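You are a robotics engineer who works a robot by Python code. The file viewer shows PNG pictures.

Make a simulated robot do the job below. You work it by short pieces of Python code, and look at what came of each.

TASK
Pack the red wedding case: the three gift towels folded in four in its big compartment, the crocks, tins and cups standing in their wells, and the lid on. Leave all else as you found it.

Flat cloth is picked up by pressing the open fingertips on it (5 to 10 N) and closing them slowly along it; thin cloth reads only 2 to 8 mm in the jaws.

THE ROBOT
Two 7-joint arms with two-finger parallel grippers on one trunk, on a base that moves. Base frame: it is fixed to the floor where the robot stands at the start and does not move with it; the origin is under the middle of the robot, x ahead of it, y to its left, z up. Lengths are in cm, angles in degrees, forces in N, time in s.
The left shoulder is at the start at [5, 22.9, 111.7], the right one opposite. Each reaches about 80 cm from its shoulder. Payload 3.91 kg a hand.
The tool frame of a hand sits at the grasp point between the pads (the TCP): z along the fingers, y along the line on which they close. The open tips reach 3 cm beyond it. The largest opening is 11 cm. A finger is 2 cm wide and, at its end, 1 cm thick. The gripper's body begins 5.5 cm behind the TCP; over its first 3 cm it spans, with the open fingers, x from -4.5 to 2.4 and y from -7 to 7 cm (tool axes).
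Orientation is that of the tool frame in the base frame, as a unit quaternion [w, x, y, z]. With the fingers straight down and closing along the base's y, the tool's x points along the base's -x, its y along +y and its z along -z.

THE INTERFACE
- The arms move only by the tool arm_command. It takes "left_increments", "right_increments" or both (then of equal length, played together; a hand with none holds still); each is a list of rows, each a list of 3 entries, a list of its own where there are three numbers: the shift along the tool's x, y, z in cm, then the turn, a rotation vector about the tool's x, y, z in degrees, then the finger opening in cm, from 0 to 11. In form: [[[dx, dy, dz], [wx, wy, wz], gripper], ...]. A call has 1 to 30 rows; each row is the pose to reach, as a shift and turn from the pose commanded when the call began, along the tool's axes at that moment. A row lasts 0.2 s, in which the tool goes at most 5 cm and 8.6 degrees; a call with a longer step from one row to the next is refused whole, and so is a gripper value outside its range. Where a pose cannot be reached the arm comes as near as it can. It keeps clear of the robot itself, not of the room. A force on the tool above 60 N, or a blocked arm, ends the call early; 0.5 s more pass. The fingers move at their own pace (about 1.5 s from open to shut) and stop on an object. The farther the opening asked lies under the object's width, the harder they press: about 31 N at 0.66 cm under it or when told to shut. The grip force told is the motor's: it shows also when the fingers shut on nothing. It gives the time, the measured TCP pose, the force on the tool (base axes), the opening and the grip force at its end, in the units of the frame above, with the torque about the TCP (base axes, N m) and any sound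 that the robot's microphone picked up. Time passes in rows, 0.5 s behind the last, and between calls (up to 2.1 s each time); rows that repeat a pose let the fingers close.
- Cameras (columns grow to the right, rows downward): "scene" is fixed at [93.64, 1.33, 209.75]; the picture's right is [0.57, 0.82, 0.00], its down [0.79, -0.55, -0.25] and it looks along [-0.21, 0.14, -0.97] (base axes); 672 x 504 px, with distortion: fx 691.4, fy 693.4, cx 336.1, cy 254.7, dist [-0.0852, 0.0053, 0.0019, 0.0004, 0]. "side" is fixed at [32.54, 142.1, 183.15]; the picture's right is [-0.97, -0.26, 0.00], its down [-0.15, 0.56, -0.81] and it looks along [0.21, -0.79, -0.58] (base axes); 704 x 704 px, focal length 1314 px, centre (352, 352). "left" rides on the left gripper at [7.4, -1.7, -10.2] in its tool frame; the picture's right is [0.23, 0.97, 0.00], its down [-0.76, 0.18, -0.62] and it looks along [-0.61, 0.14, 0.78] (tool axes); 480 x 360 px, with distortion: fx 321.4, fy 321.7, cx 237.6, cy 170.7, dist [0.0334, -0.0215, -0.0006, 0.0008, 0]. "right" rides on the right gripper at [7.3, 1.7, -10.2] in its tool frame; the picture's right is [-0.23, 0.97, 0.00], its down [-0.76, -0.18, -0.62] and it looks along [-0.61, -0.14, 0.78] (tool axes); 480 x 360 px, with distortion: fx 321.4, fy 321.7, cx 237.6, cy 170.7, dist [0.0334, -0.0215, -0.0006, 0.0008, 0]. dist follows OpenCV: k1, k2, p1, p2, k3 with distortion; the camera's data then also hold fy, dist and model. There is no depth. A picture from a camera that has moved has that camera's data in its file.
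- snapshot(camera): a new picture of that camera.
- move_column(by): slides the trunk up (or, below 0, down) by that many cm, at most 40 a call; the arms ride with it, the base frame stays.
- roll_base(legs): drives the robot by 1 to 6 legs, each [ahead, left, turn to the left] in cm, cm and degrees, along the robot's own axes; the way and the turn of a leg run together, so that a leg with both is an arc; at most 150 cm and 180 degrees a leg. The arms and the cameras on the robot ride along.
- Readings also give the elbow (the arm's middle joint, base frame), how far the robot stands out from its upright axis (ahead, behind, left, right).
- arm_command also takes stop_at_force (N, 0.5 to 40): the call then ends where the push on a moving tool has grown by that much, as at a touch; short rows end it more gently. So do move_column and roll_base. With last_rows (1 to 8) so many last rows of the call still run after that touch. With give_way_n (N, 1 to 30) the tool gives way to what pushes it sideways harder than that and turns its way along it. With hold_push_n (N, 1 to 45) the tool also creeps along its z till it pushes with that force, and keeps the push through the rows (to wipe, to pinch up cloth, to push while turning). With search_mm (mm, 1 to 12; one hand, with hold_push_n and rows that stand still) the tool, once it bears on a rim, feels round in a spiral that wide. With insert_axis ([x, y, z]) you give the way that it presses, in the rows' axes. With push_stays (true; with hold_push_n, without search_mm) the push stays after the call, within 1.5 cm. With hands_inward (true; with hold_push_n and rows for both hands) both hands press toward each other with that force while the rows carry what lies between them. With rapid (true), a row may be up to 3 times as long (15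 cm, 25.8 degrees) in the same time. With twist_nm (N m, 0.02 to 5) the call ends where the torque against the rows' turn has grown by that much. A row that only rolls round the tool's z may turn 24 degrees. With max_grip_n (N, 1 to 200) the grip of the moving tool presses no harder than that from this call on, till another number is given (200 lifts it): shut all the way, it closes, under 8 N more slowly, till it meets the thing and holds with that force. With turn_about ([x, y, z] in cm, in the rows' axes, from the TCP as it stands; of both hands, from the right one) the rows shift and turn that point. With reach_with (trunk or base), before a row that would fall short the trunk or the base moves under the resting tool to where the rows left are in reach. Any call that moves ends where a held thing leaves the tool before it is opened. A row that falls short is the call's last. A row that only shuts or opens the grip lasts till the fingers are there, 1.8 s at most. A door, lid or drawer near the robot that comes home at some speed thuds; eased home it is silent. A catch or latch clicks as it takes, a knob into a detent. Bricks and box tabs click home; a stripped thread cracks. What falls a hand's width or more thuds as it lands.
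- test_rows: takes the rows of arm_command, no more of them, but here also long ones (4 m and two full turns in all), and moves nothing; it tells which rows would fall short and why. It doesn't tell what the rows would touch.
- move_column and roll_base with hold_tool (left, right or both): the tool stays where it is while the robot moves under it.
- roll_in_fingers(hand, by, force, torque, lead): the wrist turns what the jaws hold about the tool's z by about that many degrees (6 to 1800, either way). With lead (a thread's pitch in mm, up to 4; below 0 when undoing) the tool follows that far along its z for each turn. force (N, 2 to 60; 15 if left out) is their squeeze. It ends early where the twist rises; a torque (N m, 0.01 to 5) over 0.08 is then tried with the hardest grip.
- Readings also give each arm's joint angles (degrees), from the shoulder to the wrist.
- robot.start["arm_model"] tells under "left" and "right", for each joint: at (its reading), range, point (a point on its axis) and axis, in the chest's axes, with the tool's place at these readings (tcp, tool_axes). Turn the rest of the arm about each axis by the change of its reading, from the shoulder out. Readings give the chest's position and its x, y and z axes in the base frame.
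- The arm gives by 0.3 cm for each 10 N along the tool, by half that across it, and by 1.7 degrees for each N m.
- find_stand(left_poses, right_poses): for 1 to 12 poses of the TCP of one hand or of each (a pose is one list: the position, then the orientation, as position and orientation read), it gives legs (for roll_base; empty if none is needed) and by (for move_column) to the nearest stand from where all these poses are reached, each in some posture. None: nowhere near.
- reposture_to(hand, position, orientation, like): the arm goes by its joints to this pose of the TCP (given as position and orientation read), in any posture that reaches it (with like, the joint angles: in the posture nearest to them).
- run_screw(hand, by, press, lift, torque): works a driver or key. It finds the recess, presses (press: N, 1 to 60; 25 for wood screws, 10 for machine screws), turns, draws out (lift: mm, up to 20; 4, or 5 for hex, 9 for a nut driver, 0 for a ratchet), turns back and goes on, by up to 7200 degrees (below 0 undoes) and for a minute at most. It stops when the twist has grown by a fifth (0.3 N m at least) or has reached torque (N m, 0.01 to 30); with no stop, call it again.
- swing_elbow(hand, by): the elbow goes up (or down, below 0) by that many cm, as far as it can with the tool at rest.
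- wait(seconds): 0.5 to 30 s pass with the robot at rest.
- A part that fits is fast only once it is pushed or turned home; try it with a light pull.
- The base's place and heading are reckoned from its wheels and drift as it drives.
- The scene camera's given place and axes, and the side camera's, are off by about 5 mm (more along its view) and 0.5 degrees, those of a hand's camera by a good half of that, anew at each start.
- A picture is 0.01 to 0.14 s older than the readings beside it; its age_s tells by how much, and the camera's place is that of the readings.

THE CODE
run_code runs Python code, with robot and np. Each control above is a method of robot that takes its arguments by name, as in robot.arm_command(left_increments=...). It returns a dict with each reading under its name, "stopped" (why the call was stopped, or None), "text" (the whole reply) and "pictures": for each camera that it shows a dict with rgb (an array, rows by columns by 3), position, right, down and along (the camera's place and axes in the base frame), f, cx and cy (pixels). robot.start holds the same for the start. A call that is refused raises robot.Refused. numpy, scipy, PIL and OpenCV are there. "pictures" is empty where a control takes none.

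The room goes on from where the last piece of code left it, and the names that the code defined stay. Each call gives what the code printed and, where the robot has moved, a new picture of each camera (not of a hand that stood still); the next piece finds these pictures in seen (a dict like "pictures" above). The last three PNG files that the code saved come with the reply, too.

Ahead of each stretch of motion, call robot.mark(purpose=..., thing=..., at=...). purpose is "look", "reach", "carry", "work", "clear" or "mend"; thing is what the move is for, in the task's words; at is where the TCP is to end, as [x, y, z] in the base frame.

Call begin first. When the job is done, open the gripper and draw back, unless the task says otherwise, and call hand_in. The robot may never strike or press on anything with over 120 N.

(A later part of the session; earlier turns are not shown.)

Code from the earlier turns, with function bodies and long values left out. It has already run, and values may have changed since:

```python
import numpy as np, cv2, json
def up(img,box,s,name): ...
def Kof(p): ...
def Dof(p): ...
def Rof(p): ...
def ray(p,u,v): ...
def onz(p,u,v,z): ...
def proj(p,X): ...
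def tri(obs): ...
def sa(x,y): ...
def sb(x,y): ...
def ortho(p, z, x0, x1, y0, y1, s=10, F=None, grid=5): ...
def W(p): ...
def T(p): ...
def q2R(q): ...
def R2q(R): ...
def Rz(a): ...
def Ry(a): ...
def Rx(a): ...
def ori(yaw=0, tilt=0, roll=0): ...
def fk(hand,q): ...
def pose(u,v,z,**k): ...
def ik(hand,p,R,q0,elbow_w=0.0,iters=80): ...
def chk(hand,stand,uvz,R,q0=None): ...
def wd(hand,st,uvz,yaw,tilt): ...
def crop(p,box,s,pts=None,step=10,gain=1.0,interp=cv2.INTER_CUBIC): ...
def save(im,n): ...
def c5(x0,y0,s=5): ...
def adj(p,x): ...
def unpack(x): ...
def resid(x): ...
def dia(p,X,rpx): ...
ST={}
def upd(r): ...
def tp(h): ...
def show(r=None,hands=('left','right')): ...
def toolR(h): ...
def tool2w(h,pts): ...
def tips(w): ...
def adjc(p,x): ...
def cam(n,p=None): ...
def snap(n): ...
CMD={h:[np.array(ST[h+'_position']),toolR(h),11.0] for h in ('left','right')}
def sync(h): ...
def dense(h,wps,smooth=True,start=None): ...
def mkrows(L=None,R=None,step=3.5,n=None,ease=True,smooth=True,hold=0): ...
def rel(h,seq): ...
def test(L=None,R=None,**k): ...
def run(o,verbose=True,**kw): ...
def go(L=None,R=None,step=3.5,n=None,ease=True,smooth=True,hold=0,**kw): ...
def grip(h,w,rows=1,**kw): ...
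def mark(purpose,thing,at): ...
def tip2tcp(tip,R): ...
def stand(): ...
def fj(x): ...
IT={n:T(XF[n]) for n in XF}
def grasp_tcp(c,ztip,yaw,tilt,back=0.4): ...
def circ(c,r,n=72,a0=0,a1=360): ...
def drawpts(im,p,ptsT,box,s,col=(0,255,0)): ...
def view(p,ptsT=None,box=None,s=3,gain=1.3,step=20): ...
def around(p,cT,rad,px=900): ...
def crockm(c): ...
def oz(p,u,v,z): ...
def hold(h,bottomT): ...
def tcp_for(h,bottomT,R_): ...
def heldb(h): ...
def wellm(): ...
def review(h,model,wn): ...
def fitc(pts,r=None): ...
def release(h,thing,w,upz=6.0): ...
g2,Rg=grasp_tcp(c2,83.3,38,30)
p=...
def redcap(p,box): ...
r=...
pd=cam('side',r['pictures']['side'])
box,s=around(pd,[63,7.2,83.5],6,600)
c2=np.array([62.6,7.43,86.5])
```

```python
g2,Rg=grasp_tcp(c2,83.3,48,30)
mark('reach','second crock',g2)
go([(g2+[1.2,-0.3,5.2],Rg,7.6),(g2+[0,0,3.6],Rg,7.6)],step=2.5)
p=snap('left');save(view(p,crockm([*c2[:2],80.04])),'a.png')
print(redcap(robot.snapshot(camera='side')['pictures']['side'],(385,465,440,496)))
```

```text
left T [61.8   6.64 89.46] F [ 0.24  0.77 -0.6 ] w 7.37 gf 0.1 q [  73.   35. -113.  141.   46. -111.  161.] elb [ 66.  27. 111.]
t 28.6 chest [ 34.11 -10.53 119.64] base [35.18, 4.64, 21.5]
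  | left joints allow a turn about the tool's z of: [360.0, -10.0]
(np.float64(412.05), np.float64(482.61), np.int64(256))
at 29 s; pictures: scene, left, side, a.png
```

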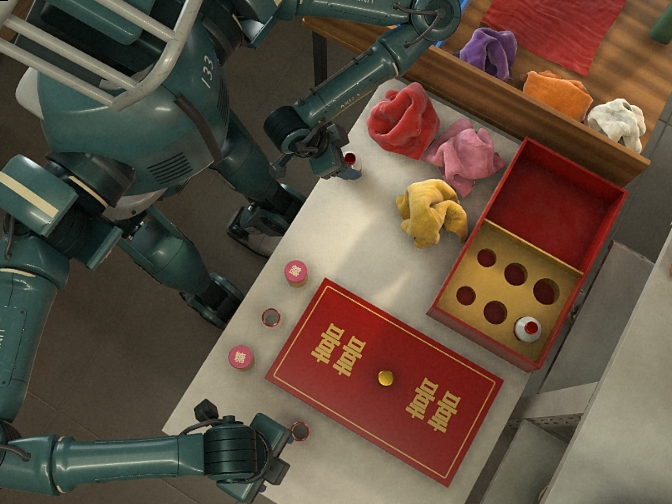

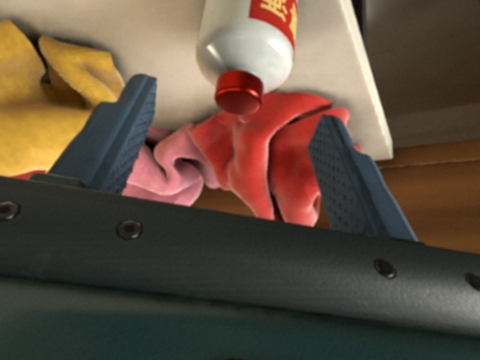

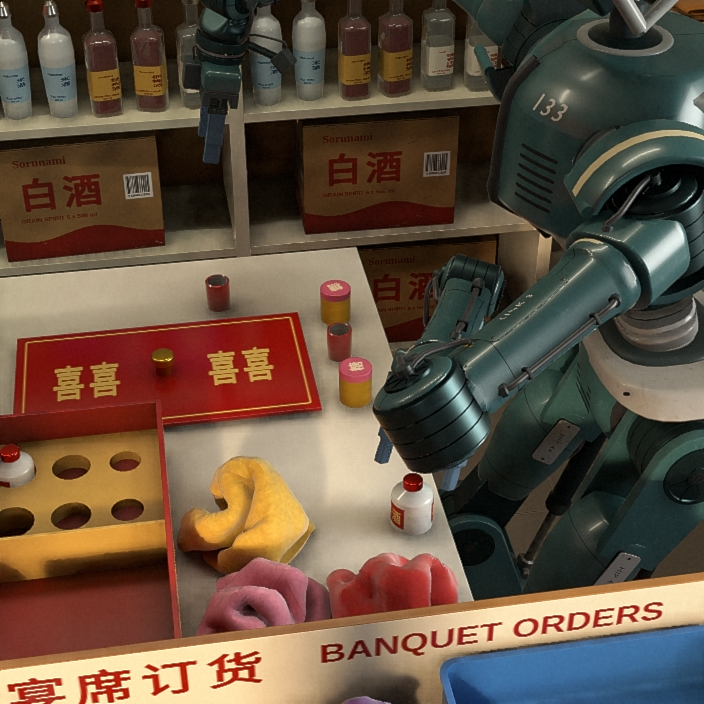

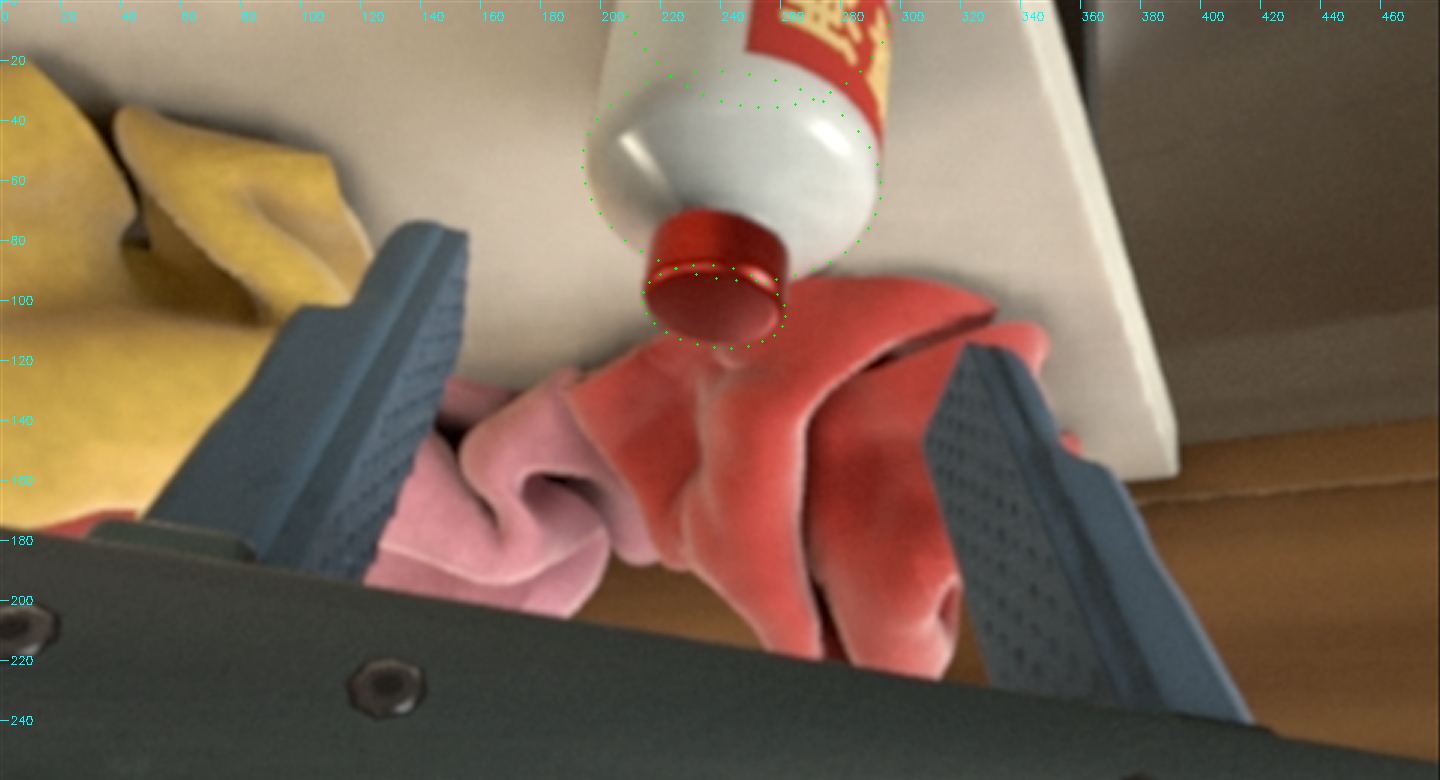

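```python
go([(g2,Rg,6.6)],step=1.8,verbose=False)
r=grip('left',0,max_grip_n=14)
p=snap('left');save(view(p,crockm([*c2[:2],80.04])),'c.png')
hold('left',[c2[0],c2[1],80.04])
Rp=ori(-5,30);off=np.array([-0.3,0.38,0]);wl=IT['l2']
Lw=[(tcp_for('left',[c2[0]+1,c2[1]-0.5,83.0],Rg),Rg),(tcp_for('left',[71,1.5,89.5],ori(35,30)),ori(35,30)),(tcp_for('left',[94,3,90.8],Rp),Rp),(tcp_for('left',wl+off+[-1.0,0,4.5],Rp),Rp),(tcp_for('left',wl+off+[0,0,1.0],Rp),Rp)]
rt=test(Lw+[(tcp_for('left',wl+off+[0,0,-2.9],Rp),Rp)])
if 'every row' in rt['text'] and 4.4<ST['left_grip_width']<4.9:
    mark('carry','second crock',tcp_for('left',wl+off+[0,0,-2.8],Rp))
    go(Lw,step=3.5)
    review('left',crockm,'l2')
```

```text
left T [61.85  6.66 85.85] F [ 0.42  0.69 -0.4 ] w 4.64 gf 12.1 q [  70.   34. -117.  137.   40. -107.  162.] elb [ 66.  27. 110.]
t 31.1 chest [ 34.1  -10.54 119.56] base [35.18, 4.64, 21.5]
  | left joints allow a turn about the tool's z of: [360.0, -20.0]
test 18 rows: every row is in reach
left T [106.13   4.66  90.88] F [ 0.48  0.33 -1.9 ] w 4.62 gf 15.4 q [  81.   17. -100.   44.   77.  -48.   32.] elb [ 70.  18. 115.]
t 34.9 chest [ 34.15 -10.53 119.72] base [35.18, 4.64, 21.5]
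  | left joints allow a turn about the tool's z of: [200.0, -140.0]
held bottom (told) [107.25   4.56  85.03] well [107.52   4.16  83.9 ]
scene (512, 249, 589, 326) 9.090909090909092
side (-57, 437, 71, 565) 5.46875
at 35 s; pictures: scene, left, side, c.png, a.png, b.png
```

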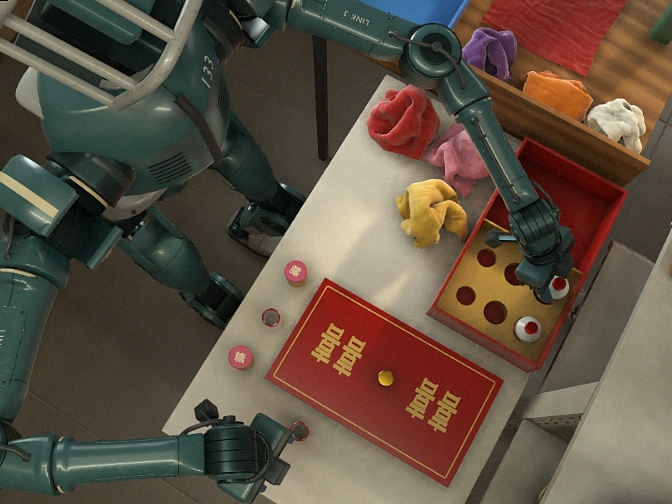

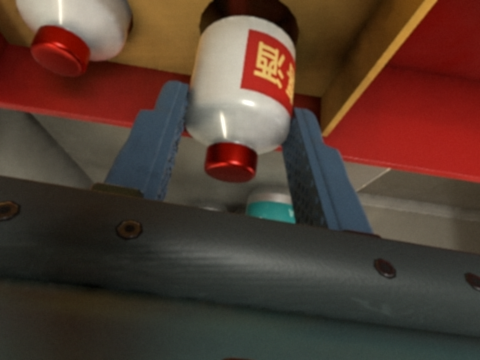

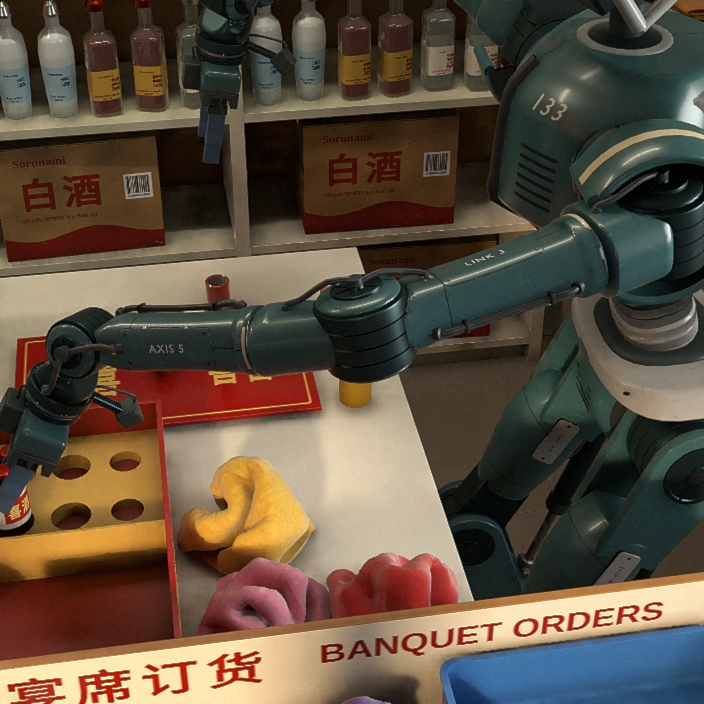

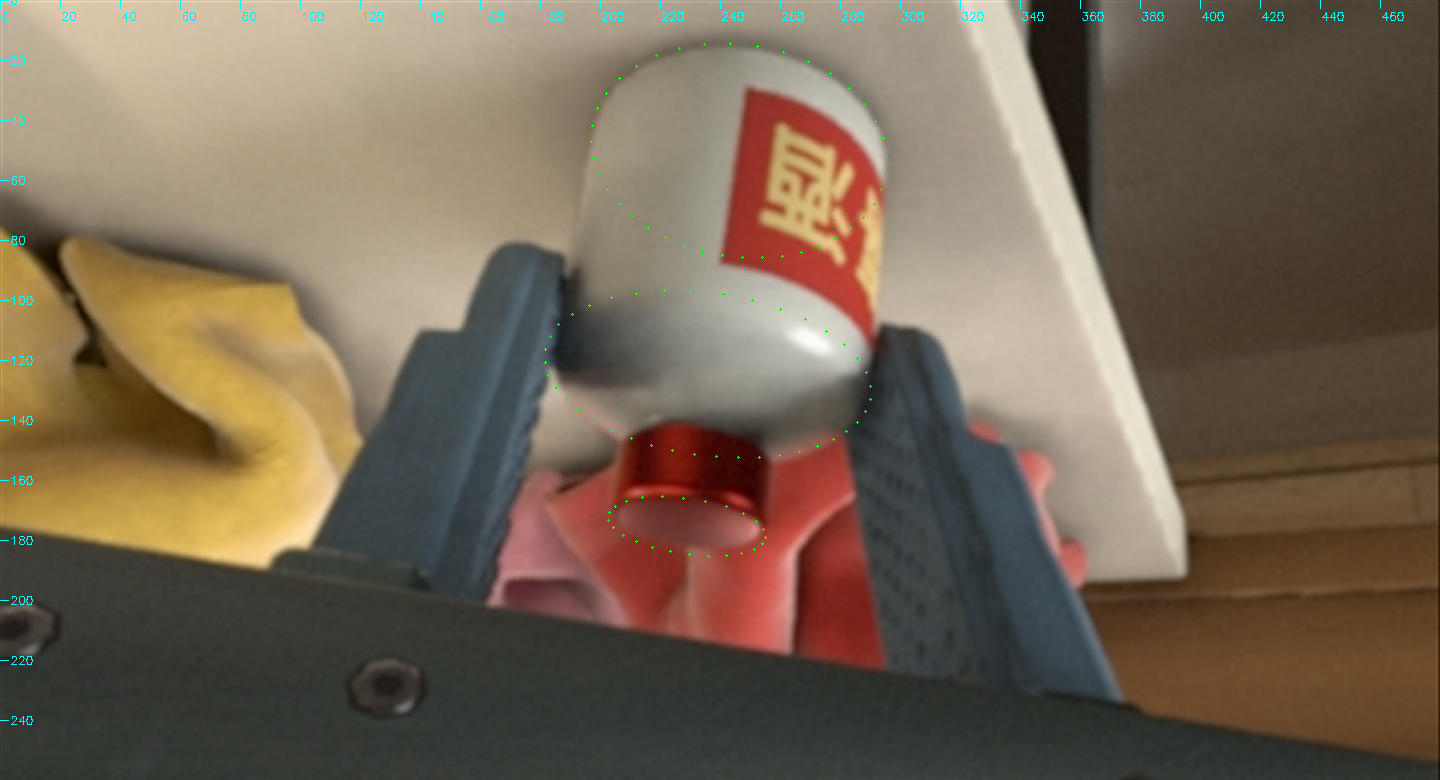

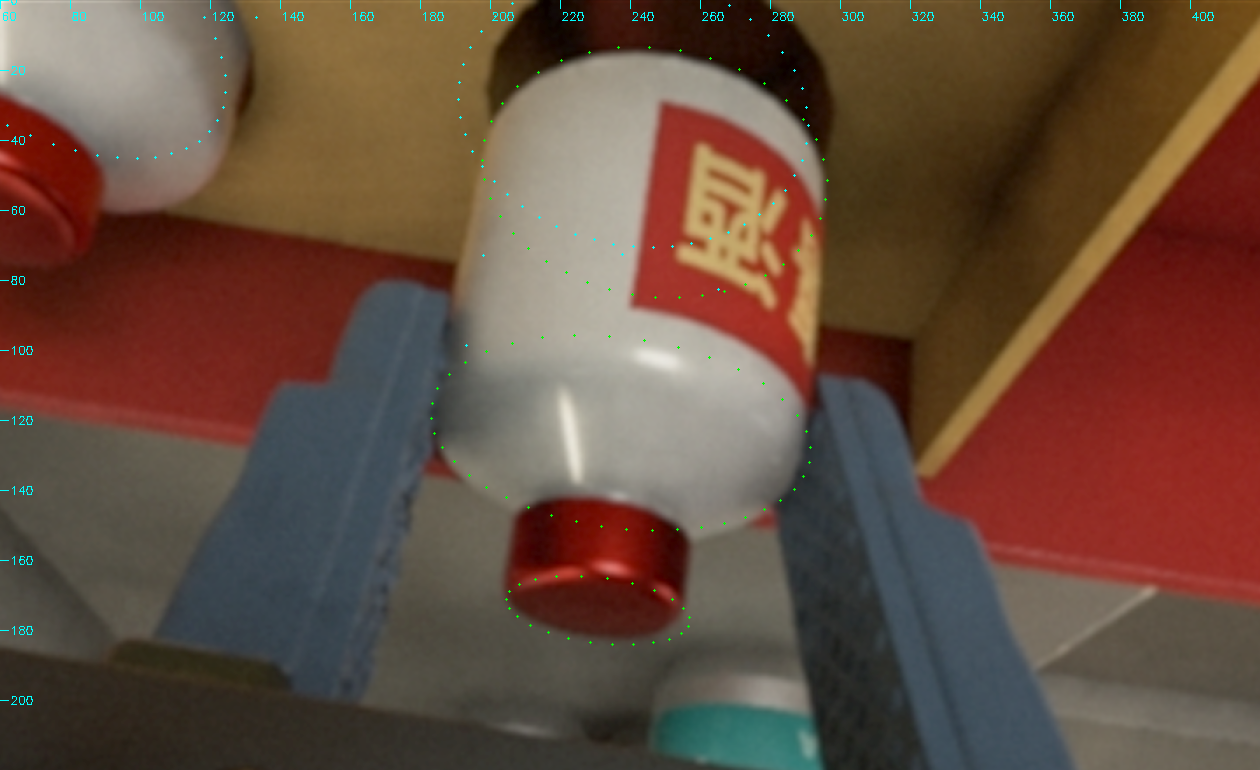

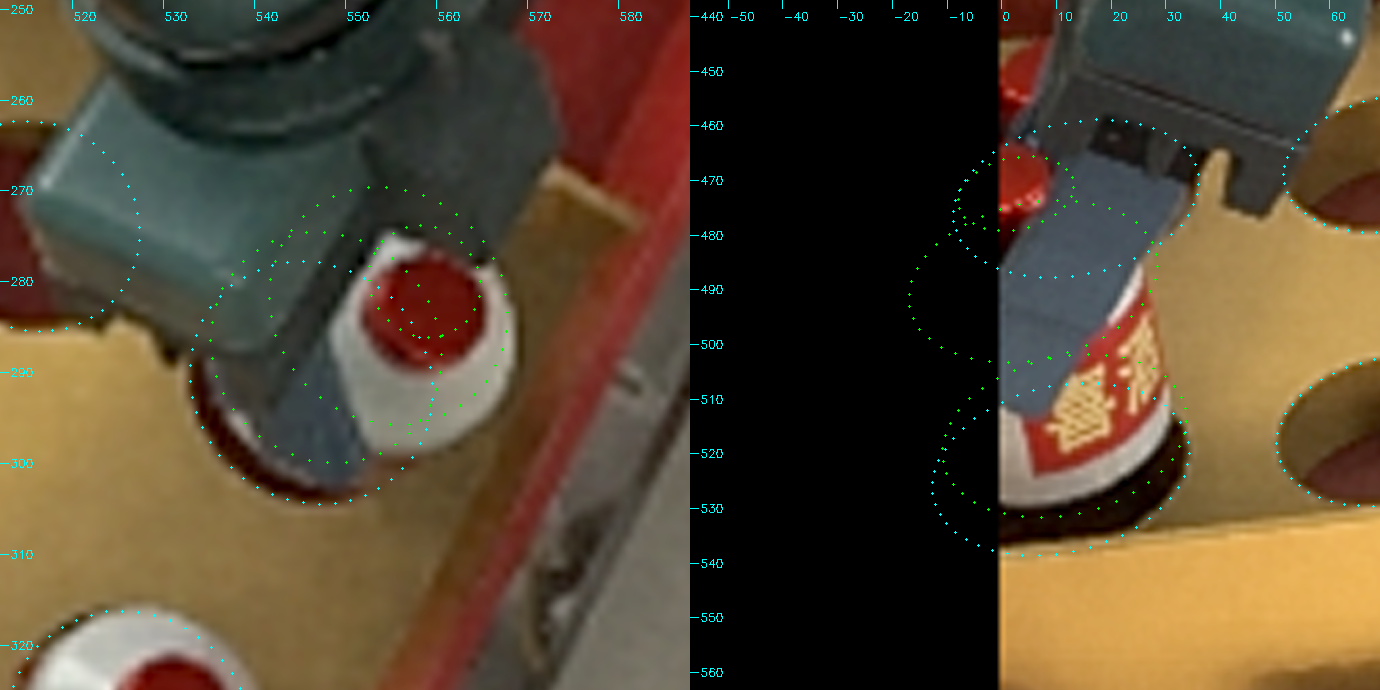

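```python
def insert(h,d,zb):
    # shift by d (u,v) and lower the held thing's bottom to zb (told)
    p0=T(CMD[h][0])+[d[0],d[1],0];dz=zb-heldb(h)[2]
    r=go(**{'L' if h=='left' else 'R':[(p0+[0,0,-0.3],None),(p0+[0,0,dz],None)]},step=0.45,ease=False,smooth=False,stop_at_force=5)
    print('bottom now',heldb(h));return r
r=insert('left',(-0.03,0.05),80.9)
def tinm(c): return np.vstack([circ([c[0],c[1],c[2]+5.0],2.08,40),circ([c[0],c[1],c[2]+0.05],2.03,40)])
def cupm(c): return np.vstack([circ([c[0],c[1],c[2]+4.38],1.65,36),circ([c[0],c[1],c[2]+0.05],1.6,36)])
if heldb('left')[2]<81.3:
    c=IT['tin2']+[-0.42,0.33,0];g,Rg=grasp_tcp(c,83.0,-20,20,back=0.5)
    p0=T(CMD['left'][0])
    Lw=[(p0+[-1.0,0,5.0],None,6.0),((92,-2,95),ori(-10,27),6.2),(g+[3,1,8],Rg,6.4),(g+[0,0,4],Rg,6.4)]
    rt=test(Lw+[(g,Rg,6.4)])
    if 'every row' in rt['text']:
        release('left','second crock',6.0)
        mark('reach','tin',g);go(Lw,step=3.8)
        p=snap('left');save(view(p,tinm([*c[:2],80.04])),'a.png')
```

```text
left T [106.08   4.7   86.79] F [ 0.43  0.46 -1.6 ] w 4.62 gf 15.1 q [ 77.  14. -99.  38.  77. -45.  30.] elb [ 70.  16. 112.]
t 37.4 chest [ 34.15 -10.54 119.72] base [35.18, 4.64, 21.5]
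  | left joints allow a turn about the tool's z of: [200.0, -140.0]
bottom now [107.2    4.6   80.94]
test 18 rows: every row is in reach
left T [ 64.49 -16.03  89.79] F [ 0.49  0.11 -0.5 ] w 6.34 gf 0.1 q [  83.    7. -110.  120.   53.  -81.  104.] elb [ 71.  12. 115.]
t 41.4 chest [ 34.13 -10.53 119.69] base [35.18, 4.65, 21.5]
  | left joints allow a turn about the tool's z of: [210.0, -130.0]
at 41 s; pictures: scene, left, side, a.png
```

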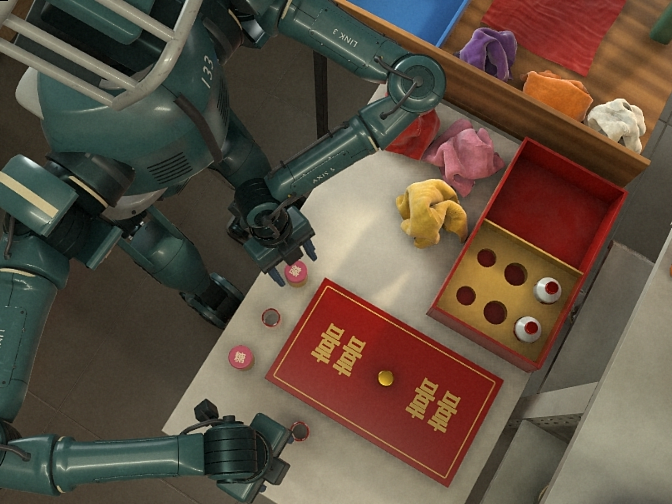

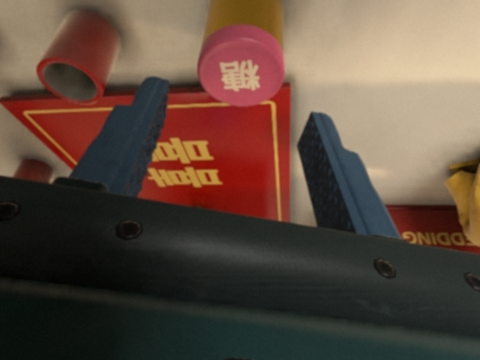

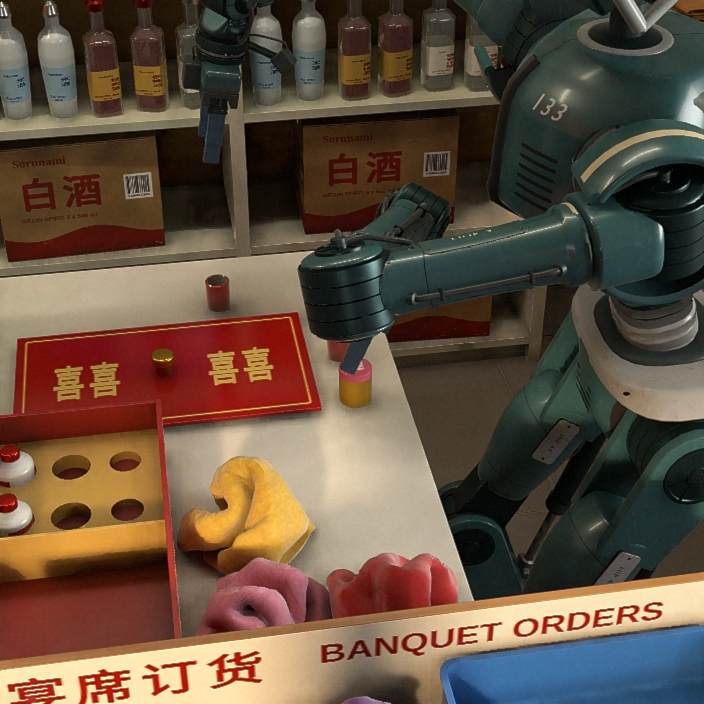

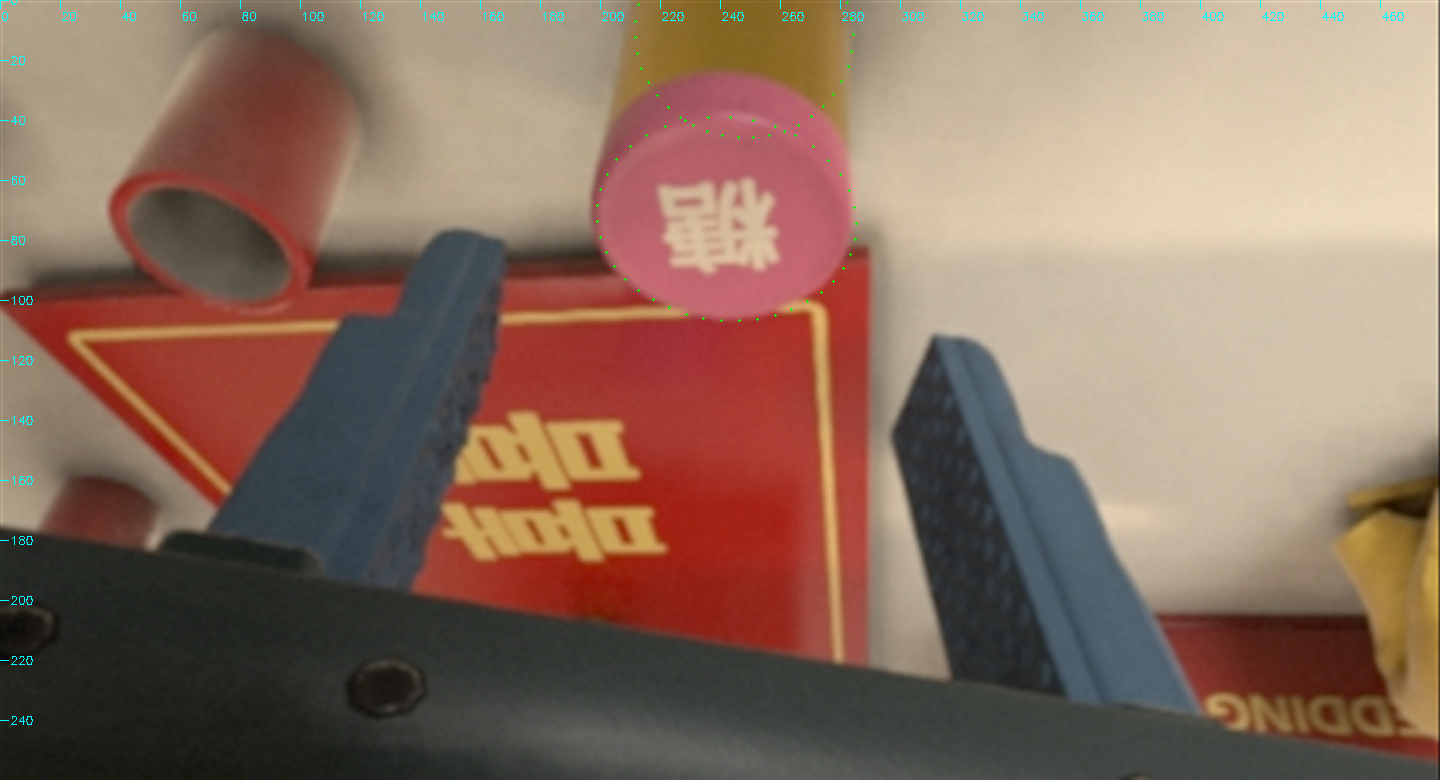

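```python
c=c+[-0.02,-0.05,0];g,Rg=grasp_tcp(c,83.0,-20,20,back=0.5)
go([(g,Rg,5.8)],step=1.8,verbose=False)
r=grip('left',0,max_grip_n=10)
hold('left',[c[0],c[1],80.04])
Rp=ori(-5,20);off=np.array([-0.33,0.42,0]);wl=IT['m2']
Lw=[(tcp_for('left',[c[0]+0.5,c[1]+0.3,84.0],Rg),Rg),(tcp_for('left',[74,-10,89.8],ori(-14,20)),ori(-14,20)),(tcp_for('left',[93,1,90.3],Rp),Rp),(tcp_for('left',wl+off+[-0.8,0,4.2],Rp),Rp),(tcp_for('left',wl+off+[0,0,0.8],Rp),Rp)]
rt=test(Lw+[(tcp_for('left',wl+off+[0,0,-2.0],Rp),Rp)])
if 'every row' in rt['text'] and 3.8<ST['left_grip_width']<4.3:
    mark('carry','tin',tcp_for('left',wl+off+[0,0,-2.0],Rp))
    go(Lw,step=3.5)
    review('left',tinm,'m2')
```

```text
left T [ 64.51 -16.13  85.81] F [ 0.12  0.27 -0.6 ] w 4.2 gf 8.0 q [  79.    6. -114.  116.   48.  -78.  104.] elb [ 71.  12. 113.]
t 44.2 chest [ 34.13 -10.54 119.67] base [35.18, 4.64, 21.5]
  | left joints allow a turn about the tool's z of: [310.0, -130.0]
test 16 rows: every row is in reach
left T [100.23   4.65  90.56] F [ 0.66  0.25 -1.4 ] w 4.2 gf 8.6 q [  84.   24. -101.   59.   79.  -58.   38.] elb [ 70.  22. 116.]
t 47.8 chest [ 34.14 -10.53 119.64] base [35.18, 4.64, 21.5]
  | left joints allow a turn about the tool's z of: [210.0, -130.0]
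held bottom (told) [100.8    4.59  84.79] well [101.04   4.14  83.9 ]
scene (481, 231, 557, 307) 9.210526315789474
side (3, 431, 130, 558) 5.511811023622047
at 48 s; pictures: scene, left, side, a.png, b.png
```

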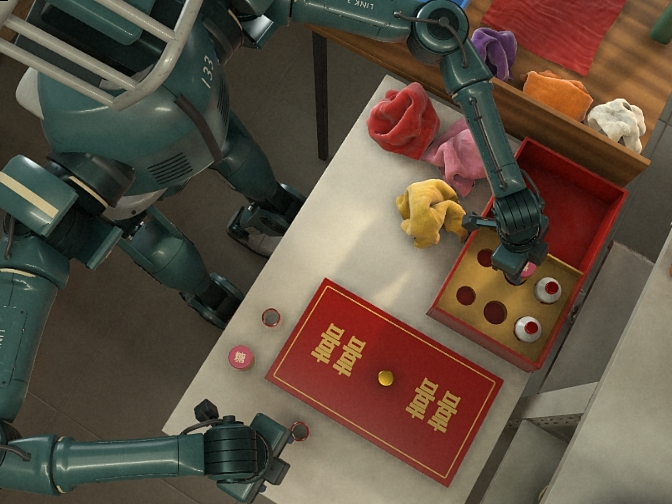

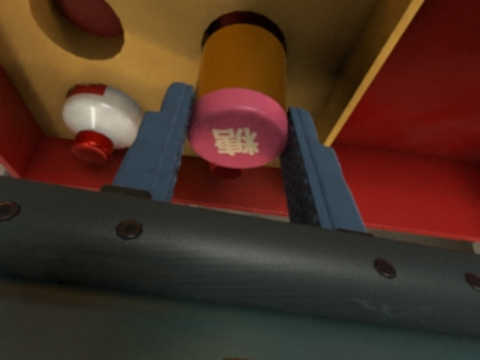

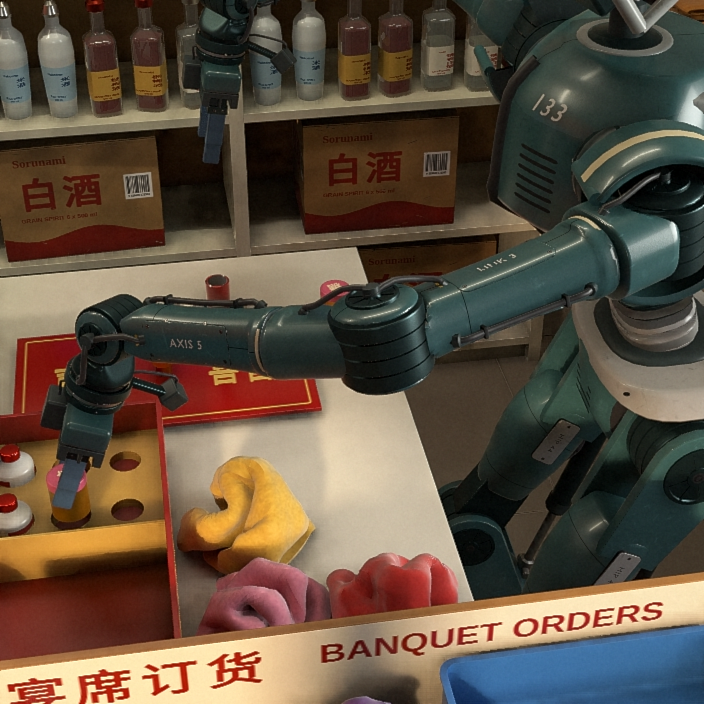

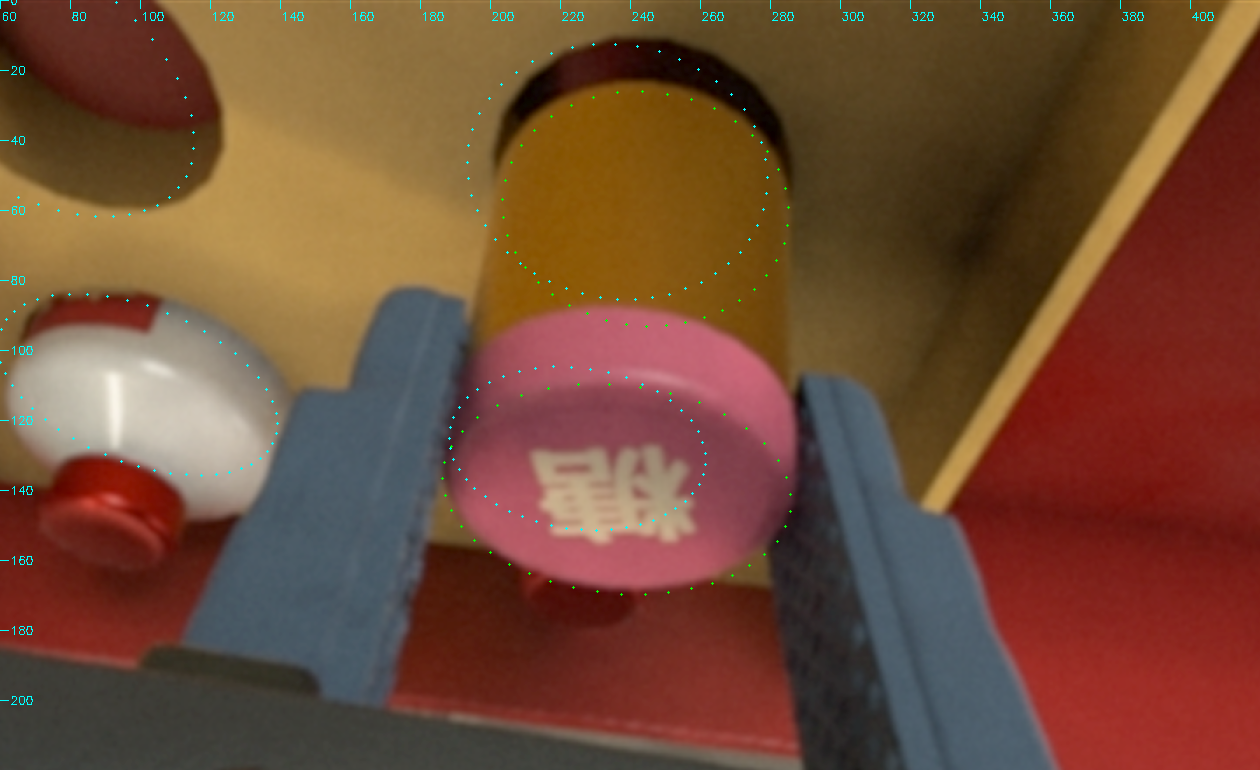

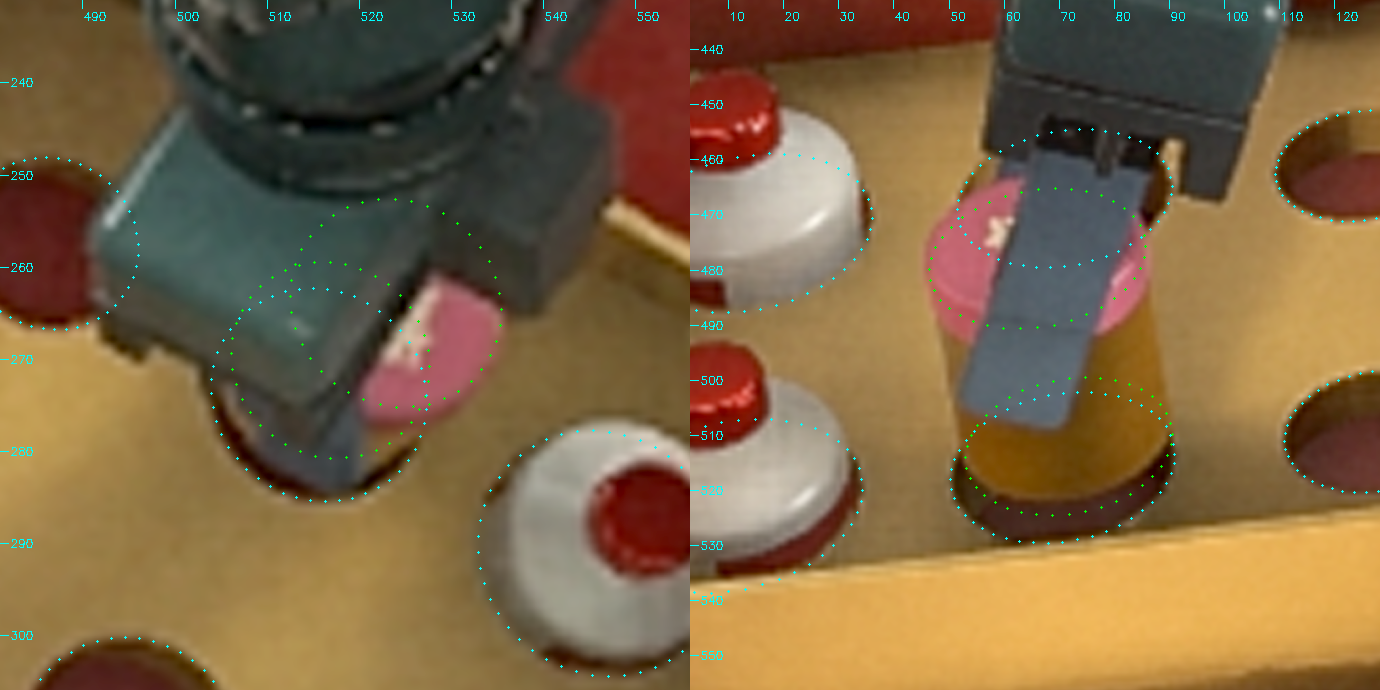

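```python
r=insert('left',(0.08,0.0),81.95)
if heldb('left')[2]<82.3:
    c=IT['tin1']+[-0.42,0.28,0];g,Rg=grasp_tcp(c,83.0,-35,20,back=0.5)
    p0=T(CMD['left'][0])
    Lw=[(p0+[-0.8,0,5.0],None,5.4),((88,-5,95),ori(-15,20),5.8),(g+[2.5,3,8],Rg,6.2),(g+[0,0,4],Rg,6.2)]
    rt=test(Lw+[(g,Rg,6.2)])
    if 'every row' in rt['text']:
        release('left','tin',5.4)
        mark('reach','second tin',g);go(Lw,step=3.8)
        p=snap('left');save(view(p,tinm([*c[:2],80.04])),'a.png')
```

```text
left T [100.25   4.66  87.77] F [ 0.4   0.15 -0.9 ] w 4.2 gf 8.3 q [  81.   23. -101.   56.   78.  -56.   38.] elb [ 70.  21. 115.]
t 49.7 chest [ 34.13 -10.52 119.64] base [35.18, 4.64, 21.5]
  | left joints allow a turn about the tool's z of: [210.0, -140.0]
bottom now [100.82   4.61  82.  ]
test 20 rows: every row is in reach
left T [ 64.15 -34.62  89.85] F [ 0.27  0.1  -0.3 ] w 6.31 gf 0.1 q [  82.  -23. -106.   83.   63.  -73.   81.] elb [ 67.  -3. 115.]
t 54.3 chest [ 34.13 -10.54 119.49] base [35.18, 4.64, 21.5]
  | left joints allow a turn about the tool's z of: [250.0, -110.0]
at 54 s; pictures: scene, left, side, a.png
```

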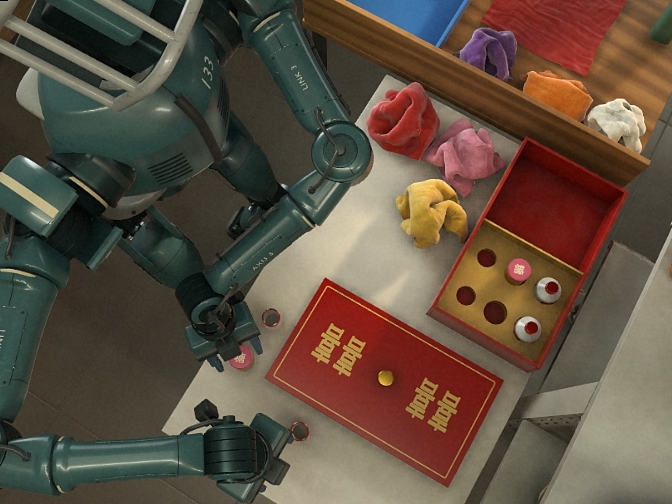

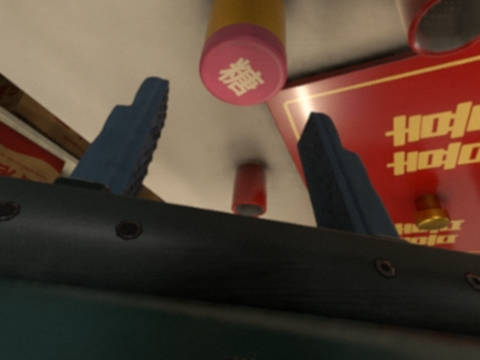

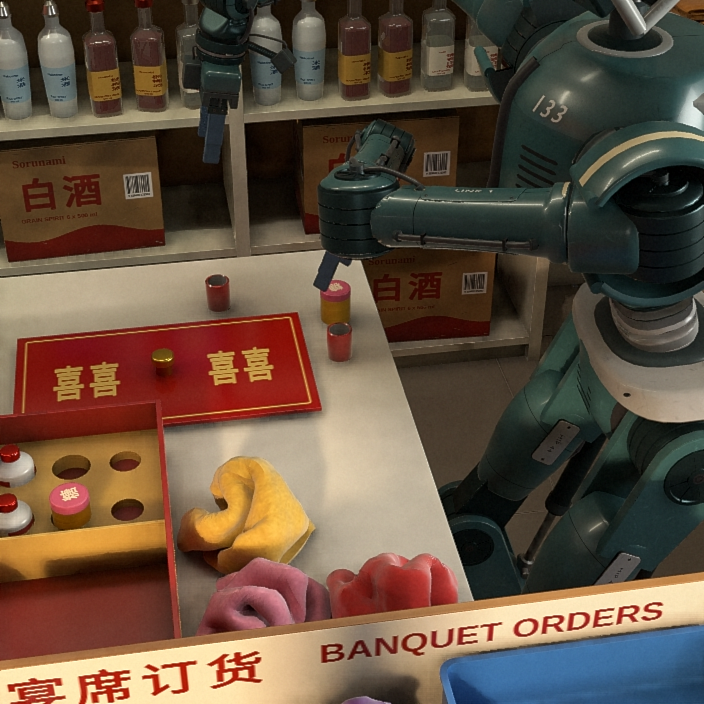

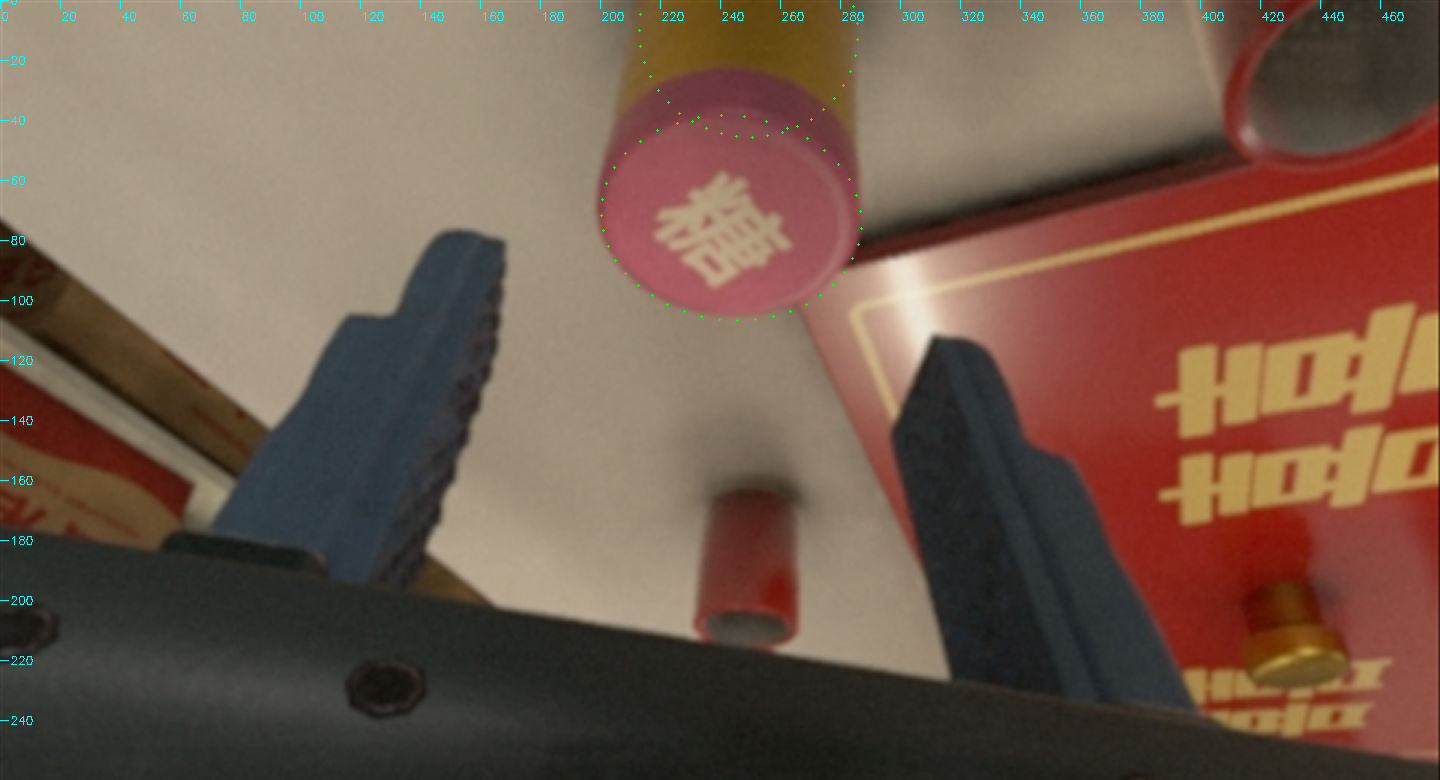

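```python
c=c+[-0.06,0.0,0];g,Rg=grasp_tcp(c,83.0,-35,20,back=0.5)
go([(g,Rg,5.8)],step=1.8)
r=grip('left',0,max_grip_n=10)
hold('left',[c[0],c[1],80.04])
Rp=ori(-10,20);off=np.array([-0.22,0.42,0]);wl=IT['m1']
Lw=[(tcp_for('left',[c[0]+0.5,c[1]+0.5,85.0],Rg),Rg),(tcp_for('left',[73,-27,89.5],ori(-28,20)),ori(-28,20)),(tcp_for('left',[94,-7,90.3],Rp),Rp),(tcp_for('left',wl+off+[-0.8,-0.2,4.2],Rp),Rp),(tcp_for('left',wl+off+[0,0,0.8],Rp),Rp)]
rt=test(Lw+[(tcp_for('left',wl+off+[0,0,-2.0],Rp),Rp)])
if 'every row' in rt['text'] and 3.8<ST['left_grip_width']<4.3:
    mark('carry','second tin',tcp_for('left',wl+off+[0,0,-2.0],Rp))
    go(Lw,step=3.5)
    review('left',tinm,'m1')
```

```text
left T [ 64.17 -34.58  85.84] F [ 0.35  0.28 -0.2 ] w 5.72 gf 0.0 q [  74.  -22. -108.   80.   56.  -72.   79.] elb [ 66.  -3. 111.]
t 55.7 chest [ 34.11 -10.53 119.57] base [35.18, 4.64, 21.5]
  | left joints allow a turn about the tool's z of: [250.0, -120.0]
left T [ 64.2  -34.58  85.82] F [ 0.35  0.28 -0.2 ] w 4.22 gf 8.3 q [  74.  -22. -108.   80.   56.  -72.   79.] elb [ 66.  -3. 111.]
t 57.1 chest [ 34.1  -10.54 119.57] base [35.18, 4.64, 21.5]
  | left joints allow a turn about the tool's z of: [250.0, -120.0]
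test 18 rows: every row is in reach
left T [100.27  -3.69  90.64] F [ 0.35  0.28 -0.8 ] w 4.22 gf 7.6 q [ 80.  13. -93.  52.  73. -63.  36.] elb [ 71.  16. 114.]
t 61.2 chest [ 34.12 -10.54 119.7 ] base [35.18, 4.64, 21.5]
  | left joints allow a turn about the tool's z of: [210.0, -140.0]
held bottom (told) [100.82  -3.78  84.86] well [101.01  -4.26  83.9 ]
scene (459, 270, 536, 347) 9.090909090909092
side (6, 385, 128, 507) 5.737704918032787
at 61 s; pictures: scene, left, side, a.png, b.png
```

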